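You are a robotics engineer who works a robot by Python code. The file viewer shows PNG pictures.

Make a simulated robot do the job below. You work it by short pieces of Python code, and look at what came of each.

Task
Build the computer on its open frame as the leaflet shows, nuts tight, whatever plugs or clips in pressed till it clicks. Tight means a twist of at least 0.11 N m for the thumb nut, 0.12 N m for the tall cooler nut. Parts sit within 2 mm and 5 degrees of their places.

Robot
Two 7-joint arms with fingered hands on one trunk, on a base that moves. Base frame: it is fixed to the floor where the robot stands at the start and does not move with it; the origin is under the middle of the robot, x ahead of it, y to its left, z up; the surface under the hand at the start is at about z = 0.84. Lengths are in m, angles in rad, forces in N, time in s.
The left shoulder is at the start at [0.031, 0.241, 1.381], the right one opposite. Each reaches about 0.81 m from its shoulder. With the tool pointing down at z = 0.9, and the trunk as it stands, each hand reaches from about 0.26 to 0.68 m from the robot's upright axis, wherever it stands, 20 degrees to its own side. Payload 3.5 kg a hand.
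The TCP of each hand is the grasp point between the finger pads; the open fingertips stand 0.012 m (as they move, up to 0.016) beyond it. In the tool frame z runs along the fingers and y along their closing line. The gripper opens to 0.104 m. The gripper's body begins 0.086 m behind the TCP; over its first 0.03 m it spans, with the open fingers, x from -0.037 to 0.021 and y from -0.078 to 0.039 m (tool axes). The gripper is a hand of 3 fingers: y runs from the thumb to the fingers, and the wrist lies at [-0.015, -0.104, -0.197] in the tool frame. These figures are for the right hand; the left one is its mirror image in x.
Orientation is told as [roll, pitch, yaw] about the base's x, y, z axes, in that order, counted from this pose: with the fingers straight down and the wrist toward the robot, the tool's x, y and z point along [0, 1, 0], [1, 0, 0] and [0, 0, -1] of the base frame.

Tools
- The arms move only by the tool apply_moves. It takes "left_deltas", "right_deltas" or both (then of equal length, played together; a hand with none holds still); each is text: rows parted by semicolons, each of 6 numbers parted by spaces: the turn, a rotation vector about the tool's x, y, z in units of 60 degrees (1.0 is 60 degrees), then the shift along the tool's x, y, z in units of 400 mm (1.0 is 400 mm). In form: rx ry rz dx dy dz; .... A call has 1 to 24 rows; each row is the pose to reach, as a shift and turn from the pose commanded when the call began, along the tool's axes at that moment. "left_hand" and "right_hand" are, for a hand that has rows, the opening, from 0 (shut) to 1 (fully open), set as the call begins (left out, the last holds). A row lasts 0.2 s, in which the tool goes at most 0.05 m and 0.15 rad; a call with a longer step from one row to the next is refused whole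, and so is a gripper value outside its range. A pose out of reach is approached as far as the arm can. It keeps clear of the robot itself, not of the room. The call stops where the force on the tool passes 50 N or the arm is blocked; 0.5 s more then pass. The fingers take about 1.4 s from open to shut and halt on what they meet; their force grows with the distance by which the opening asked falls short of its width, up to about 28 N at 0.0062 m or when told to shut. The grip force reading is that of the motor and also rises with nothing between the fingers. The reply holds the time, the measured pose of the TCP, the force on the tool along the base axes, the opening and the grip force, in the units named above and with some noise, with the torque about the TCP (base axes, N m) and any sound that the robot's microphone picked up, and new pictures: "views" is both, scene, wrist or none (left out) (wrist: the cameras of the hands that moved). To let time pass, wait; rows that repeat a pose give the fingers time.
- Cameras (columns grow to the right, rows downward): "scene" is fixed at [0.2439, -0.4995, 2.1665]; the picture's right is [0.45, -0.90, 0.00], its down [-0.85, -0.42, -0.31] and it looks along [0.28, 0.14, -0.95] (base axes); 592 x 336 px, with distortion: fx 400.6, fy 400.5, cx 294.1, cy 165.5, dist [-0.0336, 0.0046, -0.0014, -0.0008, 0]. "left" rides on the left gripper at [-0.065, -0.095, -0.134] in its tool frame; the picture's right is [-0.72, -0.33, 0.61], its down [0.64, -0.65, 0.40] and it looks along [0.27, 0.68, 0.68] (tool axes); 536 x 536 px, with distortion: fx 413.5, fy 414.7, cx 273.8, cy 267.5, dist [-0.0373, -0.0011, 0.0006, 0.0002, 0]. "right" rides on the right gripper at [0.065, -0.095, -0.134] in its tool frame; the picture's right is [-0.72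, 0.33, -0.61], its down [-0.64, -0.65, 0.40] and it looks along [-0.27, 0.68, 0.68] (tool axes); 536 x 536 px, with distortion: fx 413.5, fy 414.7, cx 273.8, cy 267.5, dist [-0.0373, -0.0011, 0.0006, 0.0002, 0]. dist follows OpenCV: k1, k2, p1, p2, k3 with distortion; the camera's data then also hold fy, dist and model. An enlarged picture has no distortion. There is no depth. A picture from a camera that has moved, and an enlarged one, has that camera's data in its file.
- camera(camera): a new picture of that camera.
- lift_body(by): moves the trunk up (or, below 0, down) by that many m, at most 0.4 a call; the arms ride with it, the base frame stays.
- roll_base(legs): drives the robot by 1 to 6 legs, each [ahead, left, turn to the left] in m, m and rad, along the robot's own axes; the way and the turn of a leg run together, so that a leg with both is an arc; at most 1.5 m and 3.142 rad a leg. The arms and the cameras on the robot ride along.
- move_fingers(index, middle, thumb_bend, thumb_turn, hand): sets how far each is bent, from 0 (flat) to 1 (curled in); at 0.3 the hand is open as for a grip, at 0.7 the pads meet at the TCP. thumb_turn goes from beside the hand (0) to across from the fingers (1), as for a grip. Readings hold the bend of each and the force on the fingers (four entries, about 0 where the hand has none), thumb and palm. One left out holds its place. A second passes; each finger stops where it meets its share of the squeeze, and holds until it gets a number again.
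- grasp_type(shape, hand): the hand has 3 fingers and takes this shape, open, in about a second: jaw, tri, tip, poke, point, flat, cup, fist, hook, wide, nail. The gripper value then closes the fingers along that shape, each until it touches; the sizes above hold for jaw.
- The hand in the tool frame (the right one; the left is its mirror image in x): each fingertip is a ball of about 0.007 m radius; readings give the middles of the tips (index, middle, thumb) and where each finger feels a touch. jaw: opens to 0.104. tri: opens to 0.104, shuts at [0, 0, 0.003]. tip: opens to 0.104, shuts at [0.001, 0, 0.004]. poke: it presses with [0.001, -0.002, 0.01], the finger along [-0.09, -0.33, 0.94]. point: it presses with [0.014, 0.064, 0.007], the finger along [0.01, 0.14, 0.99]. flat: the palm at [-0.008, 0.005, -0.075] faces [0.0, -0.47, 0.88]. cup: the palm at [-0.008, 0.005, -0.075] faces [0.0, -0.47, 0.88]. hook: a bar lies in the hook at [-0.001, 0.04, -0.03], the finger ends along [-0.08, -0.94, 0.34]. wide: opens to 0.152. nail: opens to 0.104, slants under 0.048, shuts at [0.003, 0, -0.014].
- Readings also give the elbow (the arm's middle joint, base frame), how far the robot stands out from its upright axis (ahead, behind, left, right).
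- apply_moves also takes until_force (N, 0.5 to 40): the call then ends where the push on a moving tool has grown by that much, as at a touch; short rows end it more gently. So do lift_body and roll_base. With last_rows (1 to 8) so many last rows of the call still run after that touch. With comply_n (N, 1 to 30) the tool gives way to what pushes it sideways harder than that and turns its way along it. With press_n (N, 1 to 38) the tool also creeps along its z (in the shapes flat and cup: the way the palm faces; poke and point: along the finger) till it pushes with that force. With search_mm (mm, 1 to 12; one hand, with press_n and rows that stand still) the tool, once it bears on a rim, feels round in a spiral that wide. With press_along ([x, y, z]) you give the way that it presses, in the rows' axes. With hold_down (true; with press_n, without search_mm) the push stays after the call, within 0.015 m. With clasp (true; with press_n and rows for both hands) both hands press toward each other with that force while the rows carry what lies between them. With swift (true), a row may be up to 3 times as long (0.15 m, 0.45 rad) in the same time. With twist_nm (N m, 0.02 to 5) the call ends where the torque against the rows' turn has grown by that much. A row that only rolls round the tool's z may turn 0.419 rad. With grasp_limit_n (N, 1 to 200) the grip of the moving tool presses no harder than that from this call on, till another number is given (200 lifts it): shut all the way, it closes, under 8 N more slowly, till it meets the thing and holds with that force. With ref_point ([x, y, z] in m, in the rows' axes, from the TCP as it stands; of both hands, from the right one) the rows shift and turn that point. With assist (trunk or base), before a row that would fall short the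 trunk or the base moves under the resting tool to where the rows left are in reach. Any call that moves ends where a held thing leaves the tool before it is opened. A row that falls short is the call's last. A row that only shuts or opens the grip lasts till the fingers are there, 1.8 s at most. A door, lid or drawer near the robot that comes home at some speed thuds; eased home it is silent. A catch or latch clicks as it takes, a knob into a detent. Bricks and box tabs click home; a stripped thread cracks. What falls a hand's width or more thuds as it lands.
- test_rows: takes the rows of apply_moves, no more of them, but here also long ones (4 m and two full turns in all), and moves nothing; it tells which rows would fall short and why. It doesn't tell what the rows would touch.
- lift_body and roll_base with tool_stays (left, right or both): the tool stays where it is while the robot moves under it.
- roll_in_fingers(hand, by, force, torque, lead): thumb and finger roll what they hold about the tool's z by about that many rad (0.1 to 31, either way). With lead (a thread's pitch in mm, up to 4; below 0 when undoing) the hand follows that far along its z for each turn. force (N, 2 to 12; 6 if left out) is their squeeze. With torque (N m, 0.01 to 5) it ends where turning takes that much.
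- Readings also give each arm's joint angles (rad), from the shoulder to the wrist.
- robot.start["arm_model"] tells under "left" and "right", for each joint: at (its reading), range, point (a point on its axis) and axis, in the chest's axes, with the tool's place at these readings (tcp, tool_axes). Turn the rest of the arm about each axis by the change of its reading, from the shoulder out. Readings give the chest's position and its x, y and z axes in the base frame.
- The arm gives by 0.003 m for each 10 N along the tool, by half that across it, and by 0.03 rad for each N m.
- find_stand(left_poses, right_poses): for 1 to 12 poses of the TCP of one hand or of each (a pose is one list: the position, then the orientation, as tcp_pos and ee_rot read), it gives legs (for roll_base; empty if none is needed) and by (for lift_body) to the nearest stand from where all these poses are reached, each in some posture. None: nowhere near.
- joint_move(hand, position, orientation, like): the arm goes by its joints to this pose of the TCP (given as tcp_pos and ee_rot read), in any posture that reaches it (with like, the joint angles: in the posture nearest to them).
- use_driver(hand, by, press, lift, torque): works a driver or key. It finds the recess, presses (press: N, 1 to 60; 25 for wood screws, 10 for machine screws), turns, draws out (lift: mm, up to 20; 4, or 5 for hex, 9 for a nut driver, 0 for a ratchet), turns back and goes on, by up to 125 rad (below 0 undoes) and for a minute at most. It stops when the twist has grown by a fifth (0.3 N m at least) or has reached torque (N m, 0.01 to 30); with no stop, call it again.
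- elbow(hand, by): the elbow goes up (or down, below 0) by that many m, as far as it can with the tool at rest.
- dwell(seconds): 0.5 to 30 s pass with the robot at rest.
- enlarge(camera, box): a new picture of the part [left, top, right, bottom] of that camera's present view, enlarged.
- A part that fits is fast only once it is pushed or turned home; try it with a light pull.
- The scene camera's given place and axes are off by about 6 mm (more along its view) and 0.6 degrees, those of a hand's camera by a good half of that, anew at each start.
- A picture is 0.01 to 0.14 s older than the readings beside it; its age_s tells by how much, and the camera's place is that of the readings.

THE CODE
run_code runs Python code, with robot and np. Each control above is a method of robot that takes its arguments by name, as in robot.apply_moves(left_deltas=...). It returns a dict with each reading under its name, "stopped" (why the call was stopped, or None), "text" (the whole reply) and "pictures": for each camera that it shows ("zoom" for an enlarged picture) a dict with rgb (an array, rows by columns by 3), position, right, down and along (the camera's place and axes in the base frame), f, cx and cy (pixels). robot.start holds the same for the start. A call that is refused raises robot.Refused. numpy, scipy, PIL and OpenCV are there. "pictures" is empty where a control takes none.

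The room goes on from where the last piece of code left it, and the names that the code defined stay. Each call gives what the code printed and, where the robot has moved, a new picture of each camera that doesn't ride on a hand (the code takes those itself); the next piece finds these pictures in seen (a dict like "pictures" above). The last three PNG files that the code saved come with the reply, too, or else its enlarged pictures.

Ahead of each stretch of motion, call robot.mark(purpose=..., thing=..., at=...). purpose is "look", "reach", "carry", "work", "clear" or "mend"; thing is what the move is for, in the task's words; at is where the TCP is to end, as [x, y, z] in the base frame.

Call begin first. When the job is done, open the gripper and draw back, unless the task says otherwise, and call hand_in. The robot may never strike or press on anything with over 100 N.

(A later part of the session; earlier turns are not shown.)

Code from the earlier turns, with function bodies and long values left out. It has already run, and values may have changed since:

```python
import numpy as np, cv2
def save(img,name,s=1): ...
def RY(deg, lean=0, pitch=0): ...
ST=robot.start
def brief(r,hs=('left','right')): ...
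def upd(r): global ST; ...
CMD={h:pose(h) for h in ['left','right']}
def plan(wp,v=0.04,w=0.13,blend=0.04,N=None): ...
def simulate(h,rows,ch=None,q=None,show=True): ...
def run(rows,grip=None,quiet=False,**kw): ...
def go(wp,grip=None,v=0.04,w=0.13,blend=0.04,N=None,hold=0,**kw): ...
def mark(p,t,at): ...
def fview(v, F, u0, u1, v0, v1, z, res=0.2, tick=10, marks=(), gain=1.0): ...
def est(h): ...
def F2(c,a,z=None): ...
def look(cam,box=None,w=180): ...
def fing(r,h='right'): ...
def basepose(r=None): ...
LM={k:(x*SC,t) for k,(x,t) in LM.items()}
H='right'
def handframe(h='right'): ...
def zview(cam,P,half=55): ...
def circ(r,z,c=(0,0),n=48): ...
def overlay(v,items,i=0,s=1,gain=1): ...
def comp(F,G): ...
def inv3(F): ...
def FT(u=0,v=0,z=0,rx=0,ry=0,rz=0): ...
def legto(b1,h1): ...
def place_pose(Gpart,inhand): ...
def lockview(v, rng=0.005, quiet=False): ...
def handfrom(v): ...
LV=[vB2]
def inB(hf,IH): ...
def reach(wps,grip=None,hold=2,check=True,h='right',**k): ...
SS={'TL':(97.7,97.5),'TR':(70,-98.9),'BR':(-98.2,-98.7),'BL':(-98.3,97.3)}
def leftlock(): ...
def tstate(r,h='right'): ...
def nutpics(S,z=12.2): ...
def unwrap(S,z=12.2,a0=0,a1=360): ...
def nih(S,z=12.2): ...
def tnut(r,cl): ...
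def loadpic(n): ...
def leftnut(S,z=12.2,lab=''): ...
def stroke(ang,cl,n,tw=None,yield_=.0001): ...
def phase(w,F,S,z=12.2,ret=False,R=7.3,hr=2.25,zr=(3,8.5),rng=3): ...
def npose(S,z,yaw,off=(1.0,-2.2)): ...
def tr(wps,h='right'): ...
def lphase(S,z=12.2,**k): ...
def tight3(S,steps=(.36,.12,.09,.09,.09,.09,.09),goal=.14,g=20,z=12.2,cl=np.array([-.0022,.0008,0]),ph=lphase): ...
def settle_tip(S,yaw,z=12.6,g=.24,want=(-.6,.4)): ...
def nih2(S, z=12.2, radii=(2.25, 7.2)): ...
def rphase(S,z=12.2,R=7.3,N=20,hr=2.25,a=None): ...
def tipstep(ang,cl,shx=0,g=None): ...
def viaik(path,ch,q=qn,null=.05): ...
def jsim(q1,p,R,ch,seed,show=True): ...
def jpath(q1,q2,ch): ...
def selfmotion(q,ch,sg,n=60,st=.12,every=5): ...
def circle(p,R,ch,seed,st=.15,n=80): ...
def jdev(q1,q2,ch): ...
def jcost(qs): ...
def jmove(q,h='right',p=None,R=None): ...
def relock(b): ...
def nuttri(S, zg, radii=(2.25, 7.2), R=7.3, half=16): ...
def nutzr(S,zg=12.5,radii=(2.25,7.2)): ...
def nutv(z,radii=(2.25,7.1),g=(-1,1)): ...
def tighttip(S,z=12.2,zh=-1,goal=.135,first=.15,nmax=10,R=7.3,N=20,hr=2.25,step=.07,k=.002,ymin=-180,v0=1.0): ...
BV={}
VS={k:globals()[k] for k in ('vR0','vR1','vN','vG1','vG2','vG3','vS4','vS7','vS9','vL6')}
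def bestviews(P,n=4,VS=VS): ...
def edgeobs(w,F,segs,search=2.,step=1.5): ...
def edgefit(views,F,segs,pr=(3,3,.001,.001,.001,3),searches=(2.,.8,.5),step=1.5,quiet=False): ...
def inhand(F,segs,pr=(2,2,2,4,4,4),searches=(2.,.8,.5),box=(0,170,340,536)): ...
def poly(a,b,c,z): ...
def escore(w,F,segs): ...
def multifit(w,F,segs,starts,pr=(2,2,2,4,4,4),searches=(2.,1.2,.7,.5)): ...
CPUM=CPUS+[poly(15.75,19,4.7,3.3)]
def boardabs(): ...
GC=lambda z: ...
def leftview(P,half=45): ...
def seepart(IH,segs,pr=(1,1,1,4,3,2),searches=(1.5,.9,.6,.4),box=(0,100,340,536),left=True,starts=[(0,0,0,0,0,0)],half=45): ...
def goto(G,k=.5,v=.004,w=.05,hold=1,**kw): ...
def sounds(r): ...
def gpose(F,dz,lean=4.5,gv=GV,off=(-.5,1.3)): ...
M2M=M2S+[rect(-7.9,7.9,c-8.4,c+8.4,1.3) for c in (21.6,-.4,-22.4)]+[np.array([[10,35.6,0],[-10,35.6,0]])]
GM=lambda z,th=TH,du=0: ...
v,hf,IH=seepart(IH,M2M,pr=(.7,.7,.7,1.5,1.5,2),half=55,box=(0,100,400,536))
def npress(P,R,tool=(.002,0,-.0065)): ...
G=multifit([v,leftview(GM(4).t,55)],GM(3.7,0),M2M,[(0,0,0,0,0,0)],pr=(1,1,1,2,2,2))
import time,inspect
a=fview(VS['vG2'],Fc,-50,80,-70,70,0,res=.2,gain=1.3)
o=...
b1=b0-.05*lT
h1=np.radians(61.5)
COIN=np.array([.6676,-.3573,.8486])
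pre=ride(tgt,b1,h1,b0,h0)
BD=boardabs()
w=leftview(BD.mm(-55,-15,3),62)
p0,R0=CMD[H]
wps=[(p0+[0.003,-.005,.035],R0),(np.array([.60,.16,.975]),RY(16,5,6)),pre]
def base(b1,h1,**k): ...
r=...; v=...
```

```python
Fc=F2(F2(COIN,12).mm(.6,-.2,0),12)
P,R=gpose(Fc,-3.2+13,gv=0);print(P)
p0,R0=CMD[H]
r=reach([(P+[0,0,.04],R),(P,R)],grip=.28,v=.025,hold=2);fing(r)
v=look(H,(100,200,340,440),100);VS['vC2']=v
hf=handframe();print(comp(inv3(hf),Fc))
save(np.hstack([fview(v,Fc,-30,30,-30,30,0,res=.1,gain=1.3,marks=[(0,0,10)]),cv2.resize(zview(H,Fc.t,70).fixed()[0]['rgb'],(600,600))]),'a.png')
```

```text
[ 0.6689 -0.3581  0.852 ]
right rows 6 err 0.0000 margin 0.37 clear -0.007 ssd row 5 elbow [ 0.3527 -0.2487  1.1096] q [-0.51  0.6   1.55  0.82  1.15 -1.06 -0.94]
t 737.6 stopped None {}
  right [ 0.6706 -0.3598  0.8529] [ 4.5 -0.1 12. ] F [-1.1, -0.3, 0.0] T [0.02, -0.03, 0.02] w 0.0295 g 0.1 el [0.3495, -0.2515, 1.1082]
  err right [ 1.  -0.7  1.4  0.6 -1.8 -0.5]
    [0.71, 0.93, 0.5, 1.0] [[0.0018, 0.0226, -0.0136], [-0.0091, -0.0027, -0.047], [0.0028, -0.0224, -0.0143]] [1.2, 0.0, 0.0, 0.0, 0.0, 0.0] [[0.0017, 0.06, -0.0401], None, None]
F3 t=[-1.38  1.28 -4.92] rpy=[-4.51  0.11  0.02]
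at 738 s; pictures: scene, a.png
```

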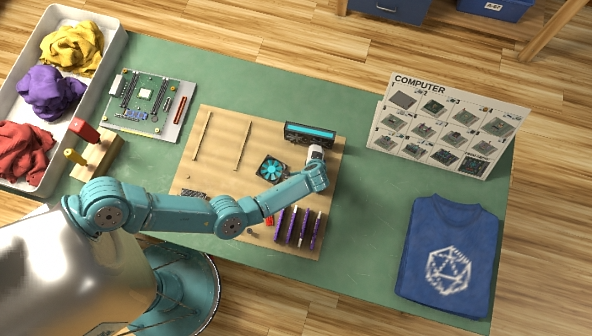

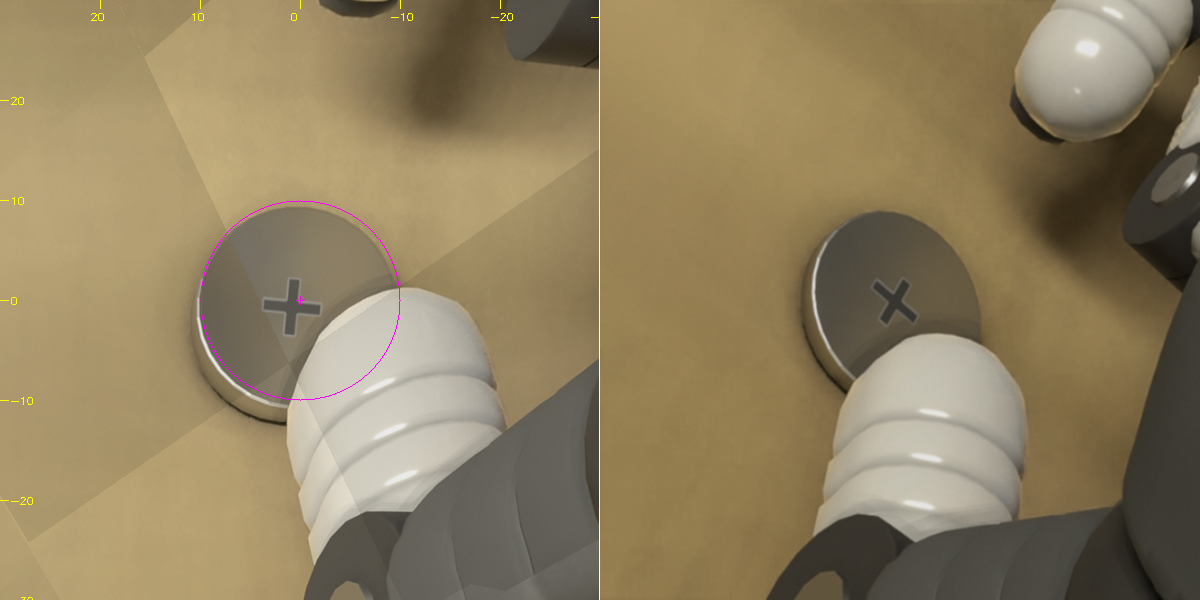

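```python
Fc=F2(Fc.mm(-.7,.7,0),12)
e=est(H)[0]-CMD[H][0];print(e)
P,R=gpose(Fc,-3.2+8,gv=0,off=(.3,1.8));P=P-e*[.6,.6,0]
r=go({H:[(P,R)]},grip={H:.245},v=.004,hold=2,quiet=True);tstate(r);fing(r)
print(comp(inv3(handframe()),Fc))
save(np.hstack([fview(look(H,(100,200,340,440),100),Fc,-30,30,-30,30,0,res=.1,gain=1.3,marks=[(0,0,10)]),cv2.resize(zview(H,Fc.t,70).fixed()[0]['rgb'],(600,600))]),'a.png')
```

```text
[ 0.001  -0.0007  0.0014]
  t 738.7 None yaw 12.0 T [-0.02, 0.01, 0.02] F [-0.5, -0.9, -0.1] w 0.0261 [0.0, 0.0, 0.0, 0.0, 0.0, 0.0] [] {}
    [0.71, 0.94, 0.5, 1.0] [[0.0027, 0.0198, -0.0139], [-0.0091, -0.0041, -0.0472], [0.0023, -0.0201, -0.0146]] [0.0, 0.0, 0.0, 0.0, 0.0, 0.0] None
F3 t=[1.27 0.02 2.66] rpy=[-4.53 -0.02  0.02]
at 739 s; pictures: scene, a.png
```

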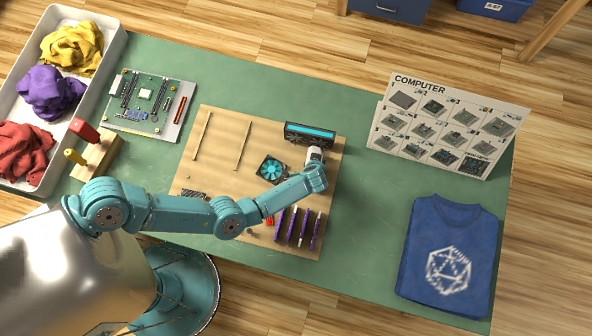

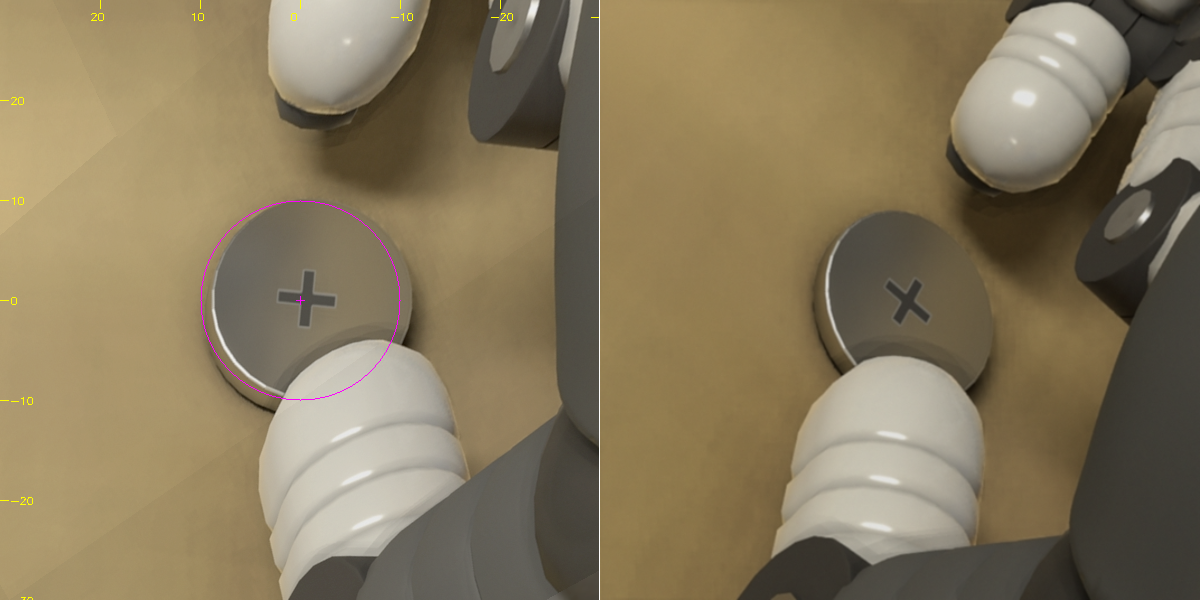

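```python
p,R=CMD[H];d=F2([0,0,0],12).mm(.4,-1.8,0)
r=run({H:[(p+d+[0,0,-.002],R)]+[(p+d+[0,0,-.002-.0015*i],R) for i in range(1,7)]},until_force=2.5,quiet=True);tstate(r);print(est(H)[0],comp(inv3(handframe()),Fc))
save(np.hstack([fview(look(H,(100,200,340,440),100),Fc,-30,30,-30,30,0,res=.1,gain=1.3,marks=[(0,0,10)]),cv2.resize(zview(H,Fc.t,70).fixed()[0]['rgb'],(600,600))]),'a.png')
```

```text
t 740.7 stopped in row 7 (right hand): the force on the tool changed by as much as was asked; the commanded pose now lies on the row's line, as far along as the tool got yaw 12.0 T [0.0, 0.0, -0.03] F [0.5, 0.2, 1.4] w 0.0254 [0.0, 0.0, 0.0, 0.0, 1.6, 0.0] [None, None, [-2.3, -20.7, -6.7]] {}
[ 0.6669 -0.3592  0.8392] F3 t=[0.94 2.98 9.19] rpy=[-4.38 -0.02  0.03]
at 741 s; pictures: scene, a.png
```

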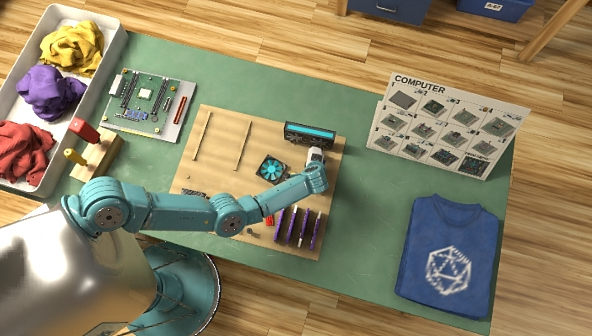

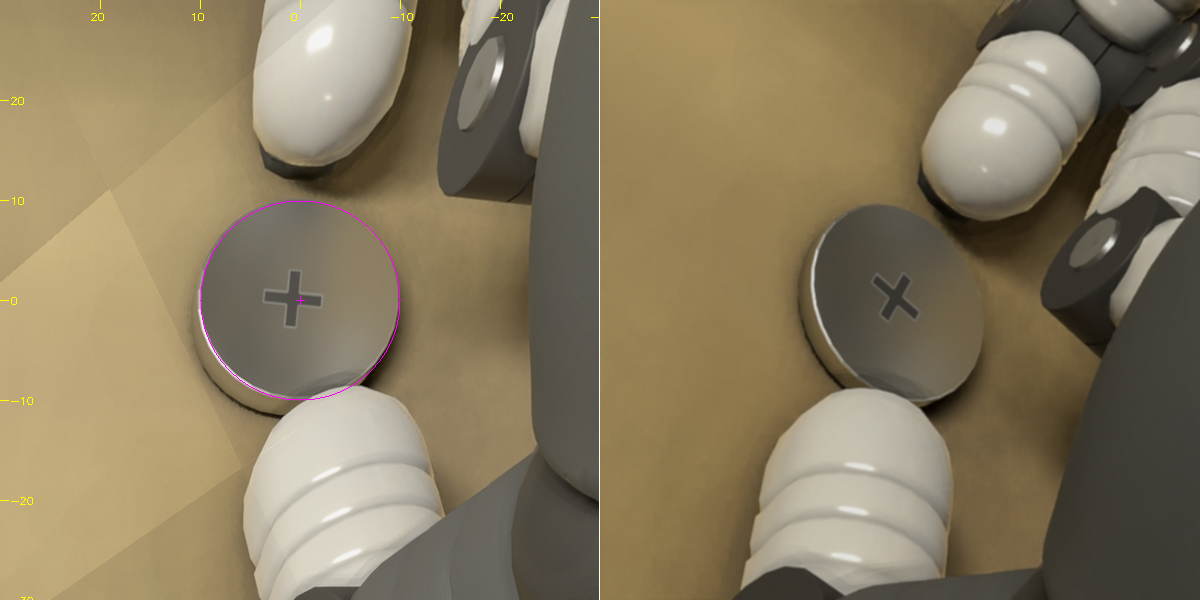

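```python
p,R=CMD[H];d=F2([0,0,0],12).mm(0,.8,0)
r=run({H:[(p+d,R)]*3},grip={H:0},grasp_limit_n=5,press_n=3.5,quiet=True);tstate(r);fing(r);print(est(H)[0],comp(inv3(handframe()),Fc))
save(np.hstack([fview(look(H,(100,200,340,440),100),Fc,-30,30,-30,30,0,res=.1,gain=1.3,marks=[(0,0,10)]),cv2.resize(zview(H,Fc.t,50).fixed()[0]['rgb'],(600,600))]),'a.png')
```

```text
t 742.4 None yaw 12.0 T [0.04, 0.0, -0.01] F [-0.5, -2.1, 4.2] w 0.014 [6.5, 0.0, 0.0, 0.1, 7.3, 0.0] [[1.6, 9.1, -8.4], None, [2.8, -11.0, -9.3]] {}
    [0.73, 0.98, 0.5, 1.0] [[0.0035, 0.0141, -0.0134], [-0.0088, -0.0028, -0.0547], [0.0025, -0.0163, -0.0149]] [6.5, 0.0, 0.0, 0.1, 7.3, 0.0] [[0.0016, 0.0091, -0.0084], None, [0.0028, -0.011, -0.0093]]
[ 0.6663 -0.359   0.8398] F3 t=[1.55 2.58 8.66] rpy=[-4.35  0.08 -0.01]
at 742 s; pictures: scene, a.png
```

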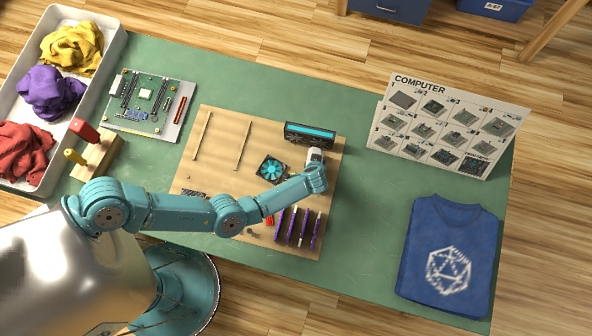

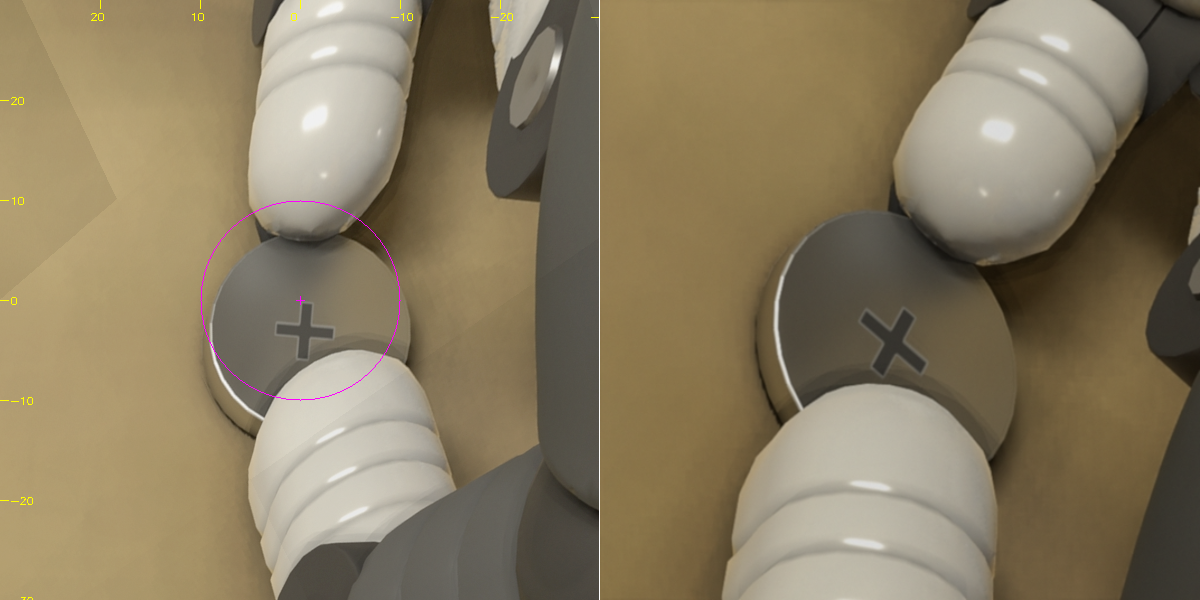

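```python
mark('carry','coin cell',BD.mm(-57.5,-72,0))
p,R=CMD[H]
r=run({H:[(p+[0,0,z],R) for z in(.003,.007,.012,.012)]},quiet=True);tstate(r);fing(r);print(est(H)[0])
save(np.hstack([fview(look(H,(100,200,340,440),100),Fc,-30,30,-30,30,0,res=.1,gain=1.3,marks=[(0,0,10)]),cv2.resize(zview(H,est(H)[0]+[0,0,.008],50).fixed()[0]['rgb'],(600,600))]),'a.png')
```

```text
t 743.4 None yaw 11.9 T [-0.04, 0.01, 0.01] F [0.4, -0.2, 0.0] w 0.013 [4.5, 0.1, 0.0, 0.0, 4.7, 0.0] [[1.6, 8.9, -7.5], None, [2.3, -11.2, -7.1]] {}
    [0.73, 0.99, 0.5, 1.0] [[0.0027, 0.0127, -0.0124], [-0.0081, -0.0028, -0.0563], [0.0027, -0.0158, -0.014]] [4.5, 0.1, 0.0, 0.0, 4.7, 0.0] [[0.0016, 0.0089, -0.0075], None, [0.0023, -0.0112, -0.0071]]
[ 0.6649 -0.3587  0.8494]
at 743 s; pictures: scene, a.png
```

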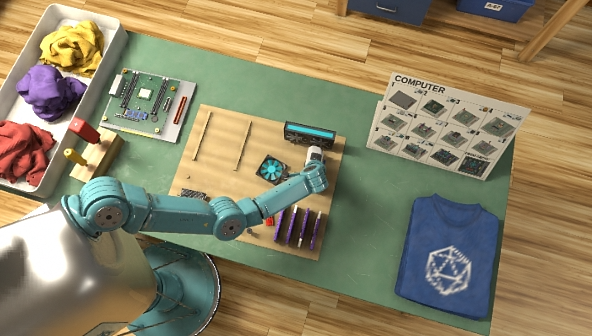

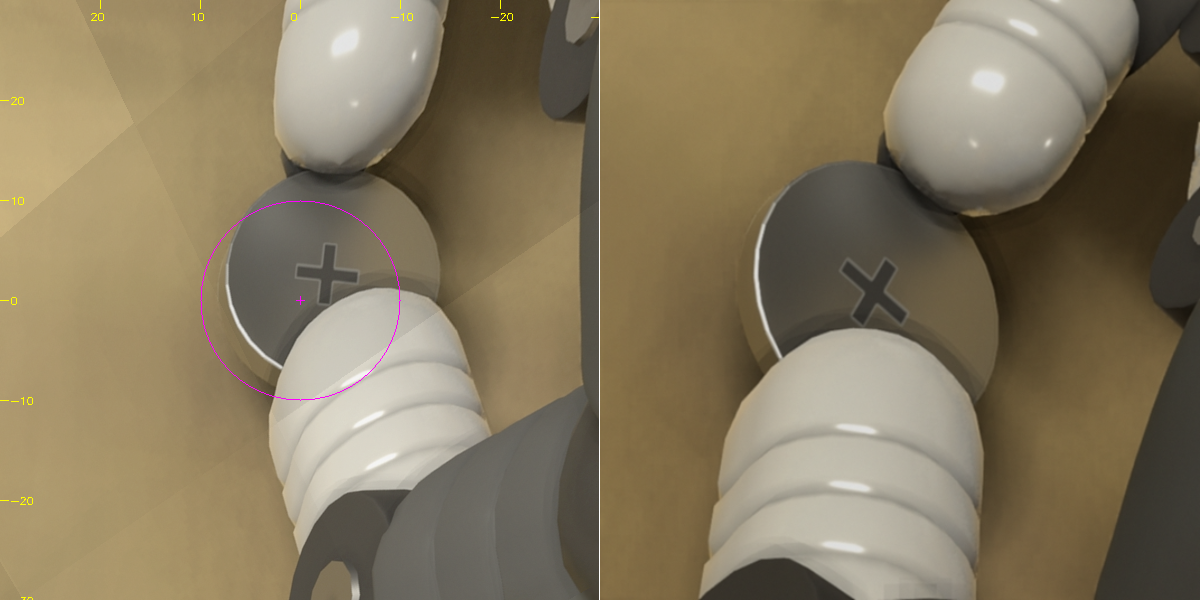

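```python
print(SS)
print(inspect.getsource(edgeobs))
COM=[circ(10,0),np.array([[-2.8,0,0],[2.8,0,0.]])][:1]
v=look(H,(130,230,300,400),70);hf=handframe()
G=comp(hf,FT(-1.2,2,7.6,rx=-4.4))
G=multifit([v],G,[circ(10,0)],[(0,0,0,0,0,0),(1,0,0,0,0,0),(0,1,0,0,0,0),(0,-1,0,0,0,0)],(1,1,.5,3,3,.01),(1.5,.9,.6,.4));IH=comp(inv3(hf),G);print(IH)
a=zview(H,G.t,45);a.d=v.d
o=[overlay(a,[(G,[circ(10,0),circ(10,-3.2)])])]
for k in('vB1','vB2'):
    w,F=BV[k];o.append(cv2.resize(fview(w,F,-75,-40,-90,-55,3.5,res=.06,tick=5,gain=1.6,marks=[(-57.5,-72,10.5)]),o[0].shape[:2]))
save(np.hstack(o),'a.png')
```

```text
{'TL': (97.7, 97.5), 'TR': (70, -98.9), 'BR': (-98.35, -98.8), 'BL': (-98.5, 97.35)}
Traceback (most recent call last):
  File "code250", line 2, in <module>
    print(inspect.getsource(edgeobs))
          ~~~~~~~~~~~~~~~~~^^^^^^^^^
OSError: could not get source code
at 743 s; pictures: none, as the robot has not moved
```

```python
print(type(M2M),M2M[:2],type(CPUM),CPUM[:1])
v=look(H,(130,230,300,400),70);hf=handframe()
G=comp(hf,FT(-1.2,2,7.6,rx=-4.4))
a=zview(H,G.t,45);a.d=v.d
o=[overlay(a,[(G,[circ(10,0),circ(10,-3.2)])])];print(o[0].shape)
for k in('vB1','vB2'):
    w,F=BV[k];o.append(cv2.resize(fview(w,F,-75,-40,-90,-55,3.5,res=.06,tick=5,gain=1.6,marks=[(-57.5,-72,10.5)]),o[0].shape[:2]))
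save(np.hstack(o),'a.png')
```

```text
<class 'list'> [array([[ 11. ,  40. ,   0. ],
       [ 11. , -40. ,   0. ],
       [  2.4, -40. ,   0. ],
       [  2.4, -36. ,   0. ],
       [ -2.4, -36. ,   0. ],
       [ -2.4, -40. ,   0. ],
       [-11. , -40. ,   0. ],
       [-11. ,  40. ,   0. ],
       [ 11. ,  40. ,   0. ]]), array([[-7.9, 13.2,  1.3],
       [ 7.9, 13.2,  1.3],
       [ 7.9, 30. ,  1.3],
       [-7.9, 30. ,  1.3],
       [-7.9, 13.2,  1.3]])] <class 'list'> [array([[ 18.75,  22.5 ,   0.  ],
       [ 18.75, -22.5 ,   0.  ],
       [-18.75, -22.5 ,   0.  ],
       [-18.75,  16.5 ,   0.  ],
       [-12.75,  22.5 ,   0.  ],
       [ 18.75,  22.5 ,   0.  ]])]
(536, 536, 3)
at 743 s; pictures: a.png
```

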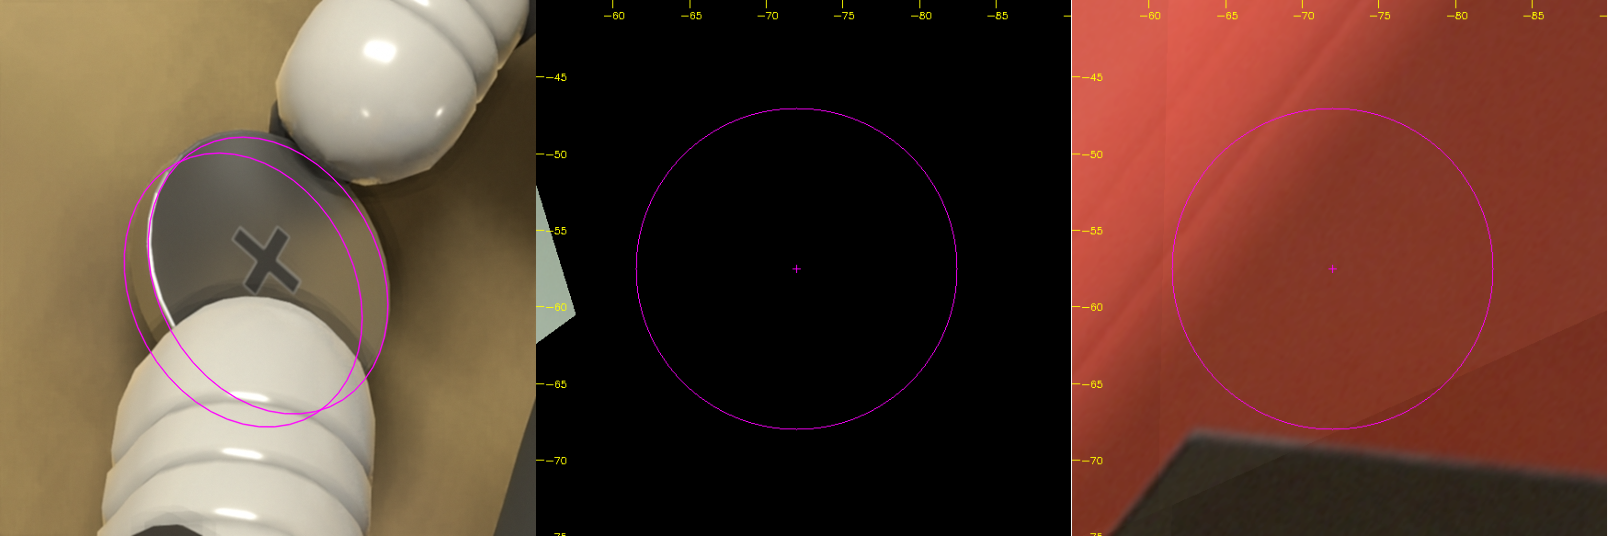

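```python
G=multifit([v],G,[circ(10,0)],[(0,0,0,0,0,0),(.6,0,0,0,0,0)],(1,1,.3,2,2,.01),(1.2,.8,.5,.4));IH=comp(inv3(hf),G);print(IH)
IH=FT(*(IH.t*1e3),rx=-4.4)
HOLD=(-57.5,-72)
Gc=lambda z,du=0,dv=0:comp(BD,FT(HOLD[0]+du,HOLD[1]+dv,z,rz=90))
P,R=place_pose(Gc(26),IH);p0,R0=CMD[H]
wps=[(p0+[-.006,0,.06],R0),(np.array([.635,-.27,.965]),RY(22,4.5)),(P+[0.005,-.05,.05],RY(96,4.5)),(P,R)]
rows=plan({H:wps},.035,.13,.04);simulate(H,rows[H]);tr(rows[H][:24])
```

```text
scores [33, 32]
F3 t=[-0.64  2.01  7.62] rpy=[-4.12 -0.4   0.03]
right rows 21 err 0.0001 margin 0.48 clear 0.011 ssd row 0 elbow [ 0.4255 -0.0857  1.0677] q [ 0.16  0.61  0.2   1.45  1.14 -1.37 -0.95]
every row is in reach
at 743 s; pictures: scene
```

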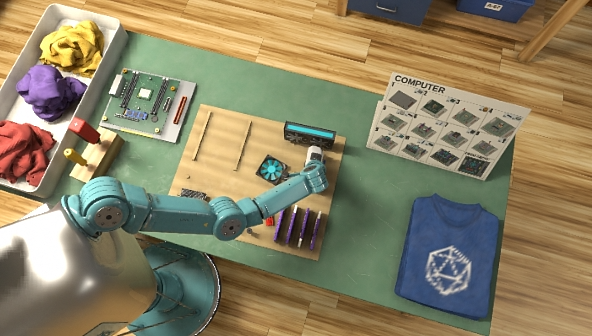

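```python
r=go({H:wps},v=.035,w=.13,blend=.04,hold=1);fing(r)
BD=boardabs();leftlock()
v=lockview(look(H,(0,0,400,536),130));hf=handfrom(v);BV['vB4']=(v,BD)
print(inB(hf,IH))
save(np.hstack([fview(v,BD,-80,-35,-95,-50,3.5,res=.07,tick=5,gain=1.6,marks=[(-57.5,-72,10.5)]),fview(v,BD,-80,-35,-50,10,3.8,res=.07,tick=5,gain=1.3,marks=[(-55,0,11,40)])]),'a.png')
save(v.fixed()[0]['rgb'],'b.png')
```

```text
t 748.1 stopped None {}
  right [0.5716 0.207  0.8846] [  4.4  -0.1 102.7] F [0.6, 0.8, -0.2] T [0.02, -0.01, 0.0] w 0.0122 g 3.0 el [0.4253, -0.0858, 1.0645]
    [0.73, 0.98, 0.5, 1.0] [[0.0027, 0.0127, -0.0124], [-0.0076, -0.003, -0.0542], [0.002, -0.0159, -0.0146]] [4.2, 0.0, 0.0, 0.1, 4.2, 0.1] [[0.0011, 0.0088, -0.0062], None, [0.0005, -0.0113, -0.0066]]
  left says F3 t=[-2.6  -1.06 -0.75] rpy=[-0.01  0.08 -0.05] 17
 lock left n 17 / 17 med 0.035 board off [ 0.8 -0.4 -1.5] -0.03
 lock right n 4 / 4 med 0.056 board off [ 1.5  0.3 -1.7] 0.04
F3 t=[-56.3  -70.93  29.11] rpy=[-0.08 -0.04 89.91]
at 748 s; pictures: scene, a.png, b.png
```

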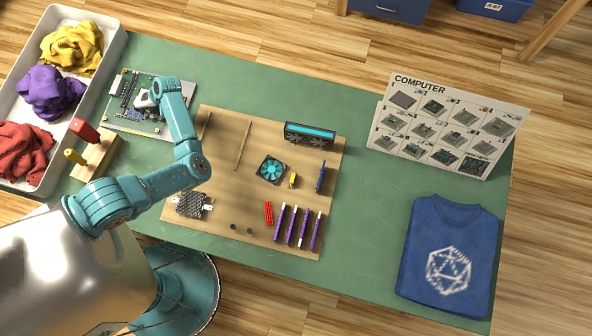

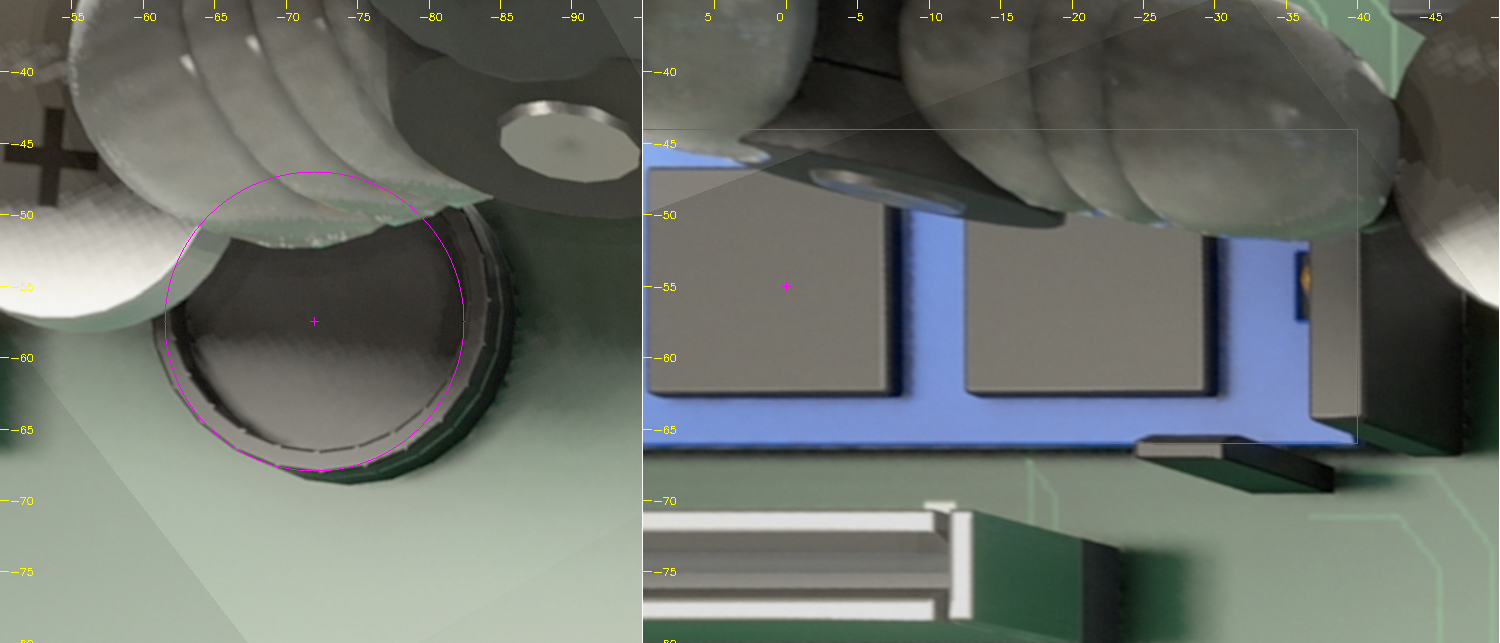

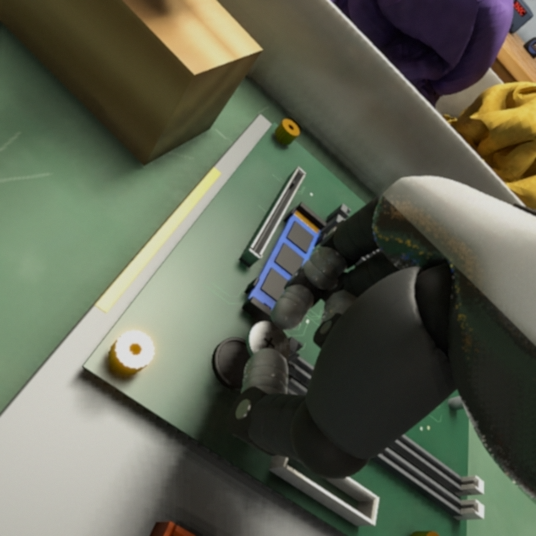

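```python
w3,F3_=BV['vB3']
o=[]
for w,F in((w3,F3_),(v,BD)):
    o.append(fview(w,F,-72,-40,-90,-56,3.0,res=.05,tick=2,gain=1.8,marks=[(-56,-72.4,12.2),(-56,-72.4,10.5)]))
save(np.hstack(o),'a.png')
print(F3_.inv(w3.pose()[0])*1e3,BD.inv(v.pose()[0])*1e3, [(k,np.round(LM[k],4)) for k in list(LM)[:3]], len(v.lm))
```

```text
Traceback (most recent call last):
  File "code254", line 6, in <module>
    print(F3_.inv(w3.pose()[0])*1e3,BD.inv(v.pose()[0])*1e3, [(k,np.round(LM[k],4)) for k in list(LM)[:3]], len(v.lm))
                                                                 ~~~~~~~~^^^^^^^^^
ValueError: setting an array element with a sequence. The requested array has an inhomogeneous shape after 1 dimensions. The detected shape was (2,) + inhomogeneous part.
at 748 s; pictures: a.png
```

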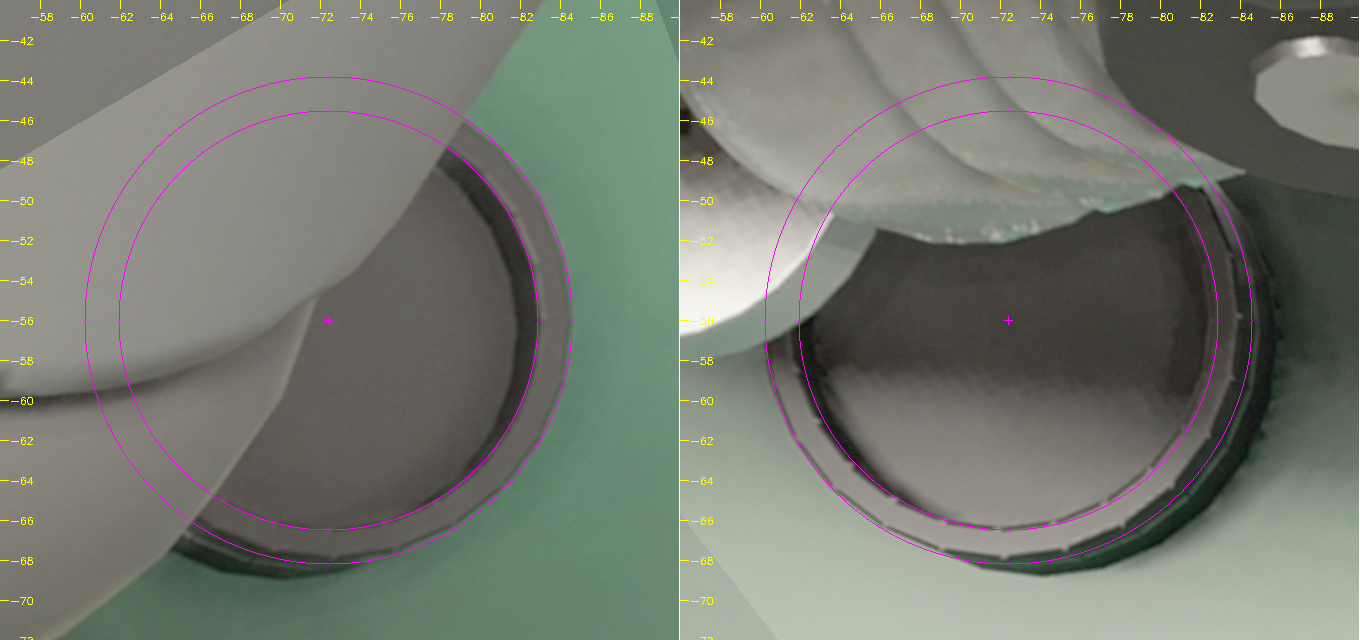

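```python
HOLD=(-56.0,-72.3)
RING=[circ(12,3.0,HOLD),circ(10.45,3.0,HOLD)]
def seecoin():
    global v,hf,IH
    v=lockview(look(H,(0,0,400,536),130));hf=handfrom(v)
    G=multifit([v],comp(hf,IH),[circ(10,0)],[(0,0,0,0,0,0)],(1,1,.2,1,1,.01),(1.,.7,.5,.4));IH=comp(inv3(hf),G);print(IH,'\n',inB(hf,IH))
    a=zview(H,G.t,40);a.d=v.d;save(np.hstack([overlay(a,[(G,[circ(10,0),circ(10,-3.2)]),(BD,RING)],gain=1.6),overlay(a,[],gain=1.6)]),'a.png')
seecoin()
r=goto(Gc(8.8),v=.008);seecoin()
```

```text
lock right n 4 / 4 med 0.055 board off [ 1.5  0.3 -1.7] 0.04
  scores [32]
F3 t=[-1.58  1.52  7.64] rpy=[-5.31  0.53 -0.04] 
 F3 t=[-55.81 -71.86  29.09] rpy=[-0.99  0.5  89.91]
  lag [0.3 0.3 2.2]
  t 749.2 None yaw 102.6 T [0.03, -0.02, 0.0] F [0.0, -0.8, 0.1] w 0.012 [4.1, 0.0, 0.0, 0.0, 3.9, 0.0] [[1.1, 11.5, -6.8], None, [1.4, -12.0, -5.6]] {}
 lock right n 3 / 3 med 0.027 board off [ 2.2 -0.4 -0.6] -0.05
  scores [35]
F3 t=[-1.58  1.52  7.63] rpy=[-6.06  0.53 -0.04] 
 F3 t=[-56.04 -71.64   8.49] rpy=[-0.47 -0.26 89.96]
at 749 s; pictures: scene, a.png
```

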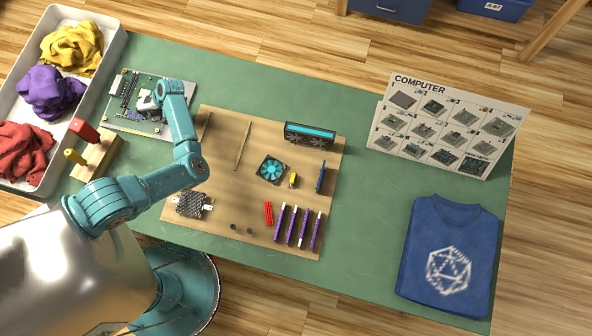

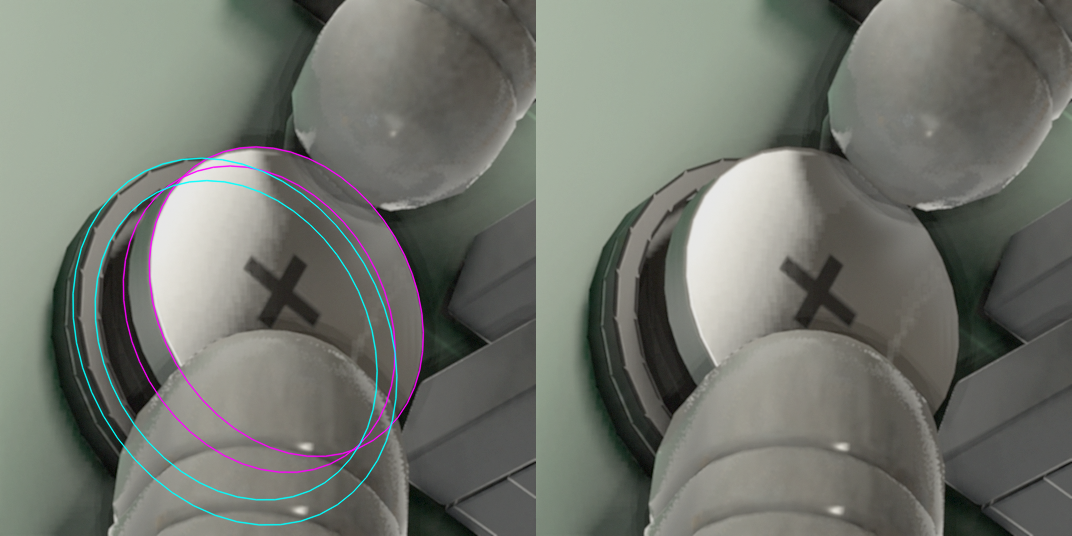

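```python
def arc(r,z,a0,a1,c=(0,0),n=24):
    t=np.radians(np.linspace(a0,a1,n+1));return np.c_[c[0]+r*np.cos(t),c[1]+r*np.sin(t),z+0*t]
segs=[arc(11.85,0,120,265),arc(10.45,0,125,262)]
for w,F in((BV['vB4']),(v,BD)):
    Gr=multifit([w],comp(F,FT(*HOLD,3)),segs,[(0,0,0,0,0,0),(.5,0,0,0,0,0),(.5,.5,0,0,0,0),(.5,-.5,0,0,0,0)],(1,1,.001,.001,.001,.001),(.6,.4,.3));print(comp(inv3(F),Gr))
a=zview(H,Gr.t,40);a.d=v.d;save(overlay(a,[(Gr,segs)],gain=1.6,s=2),'a.png')
```

```text
scores [45, 41, 31, 27]
F3 t=[-56.02 -71.98   3.  ] rpy=[ 0.  0. -0.]
  scores [39, 36, 27, 26]
F3 t=[-55.86 -71.87   3.  ] rpy=[ 0.  0. -0.]
at 749 s; pictures: a.png
```

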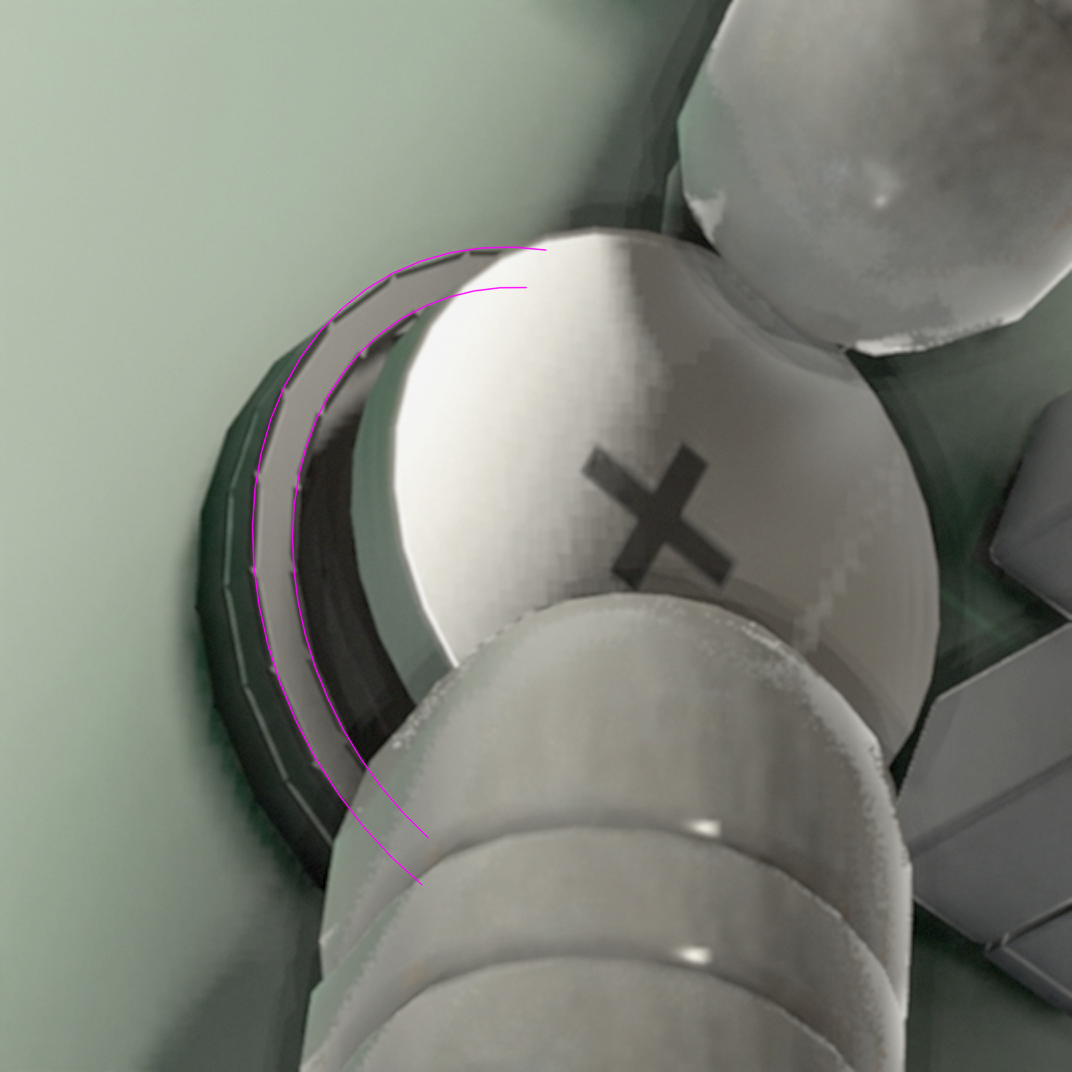

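```python
HOLD=(-55.9,-71.95);RING=[circ(11.85,3.0,HOLD),circ(10.45,3.0,HOLD)]
p,R=CMD[H];d=BD.R@np.array([.1,-.4,0])/1e3
r=run({H:[(p+d+[0,0,-.0015*i],R) for i in range(1,6)]},until_force=2.0,quiet=True);tstate(r);print(sounds(r));seecoin()
```

```text
t 750.2 stopped in row 3 (right hand): the force on the tool changed by as much as was asked; the commanded pose now lies on the row's line, as far along as the tool got yaw 102.6 T [0.05, 0.0, 0.02] F [-0.1, -0.3, 0.9] w 0.0121 [4.5, 0.0, 0.1, 0.1, 3.9, 0.1] [[1.0, 8.7, -7.7], None, [1.4, -10.8, -7.0]] {}
["stopped in row 3 (right hand): the force on the tool changed by as much as was asked; the commanded pose now lies on the row's line, as far along as the tool got"]
 lock right n 3 / 3 med 0.044 board off [ 2.2 -0.4 -0.7] -0.06
  scores [36]
F3 t=[-1.59  1.53  7.61] rpy=[-6.24  0.48 -0.04] 
 F3 t=[-56.17 -71.93   8.38] rpy=[-0.63 -0.35 89.96]
at 750 s; pictures: scene, a.png
```

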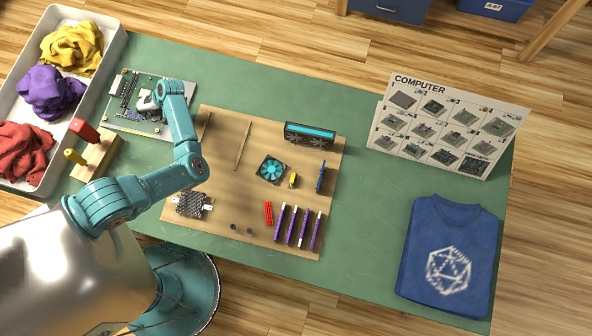

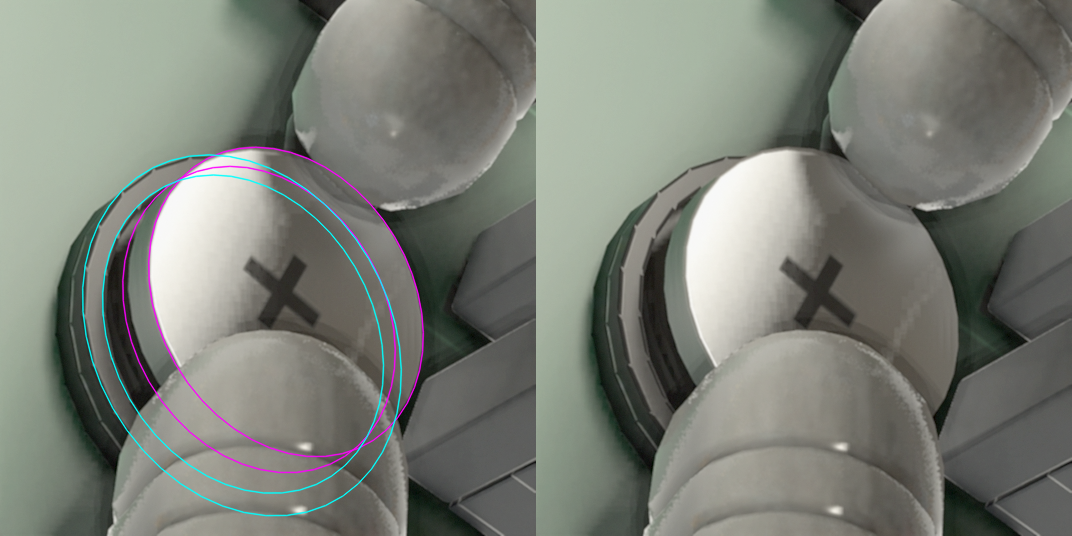

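```python
print(CMD[H][0],est(H)[0])
p,R=CMD[H]
r=run({H:[(p+[0,0,-.0015*i],R) for i in range(1,5)]+[(p+[0,0,-.006],R)]},until_force=3.0,quiet=True);tstate(r);print(CMD[H][0],est(H)[0]);seecoin()
```

```text
[0.5708 0.2059 0.862 ] [0.5712 0.2062 0.8627]
  t 751.3 stopped in row 3 (right hand): the force on the tool changed by as much as was asked; the commanded pose now lies on the row's line, as far along as the tool got yaw 102.6 T [0.05, -0.03, -0.01] F [0.7, -0.4, 0.4] w 0.0121 [4.7, 0.1, 0.0, 0.1, 3.8, 0.0] [[1.0, 10.1, -6.8], None, [1.6, -10.3, -7.5]] {}
[0.5709 0.2059 0.862 ] [0.5713 0.2062 0.8627]
 lock right n 3 / 3 med 0.026 board off [ 2.3 -0.3 -0.7] -0.06
  scores [35]
F3 t=[-1.56  1.52  7.59] rpy=[-6.36  0.44 -0.03] 
 F3 t=[-56.13 -72.04   8.38] rpy=[-0.75 -0.39 89.96]
at 751 s; pictures: scene, a.png
```

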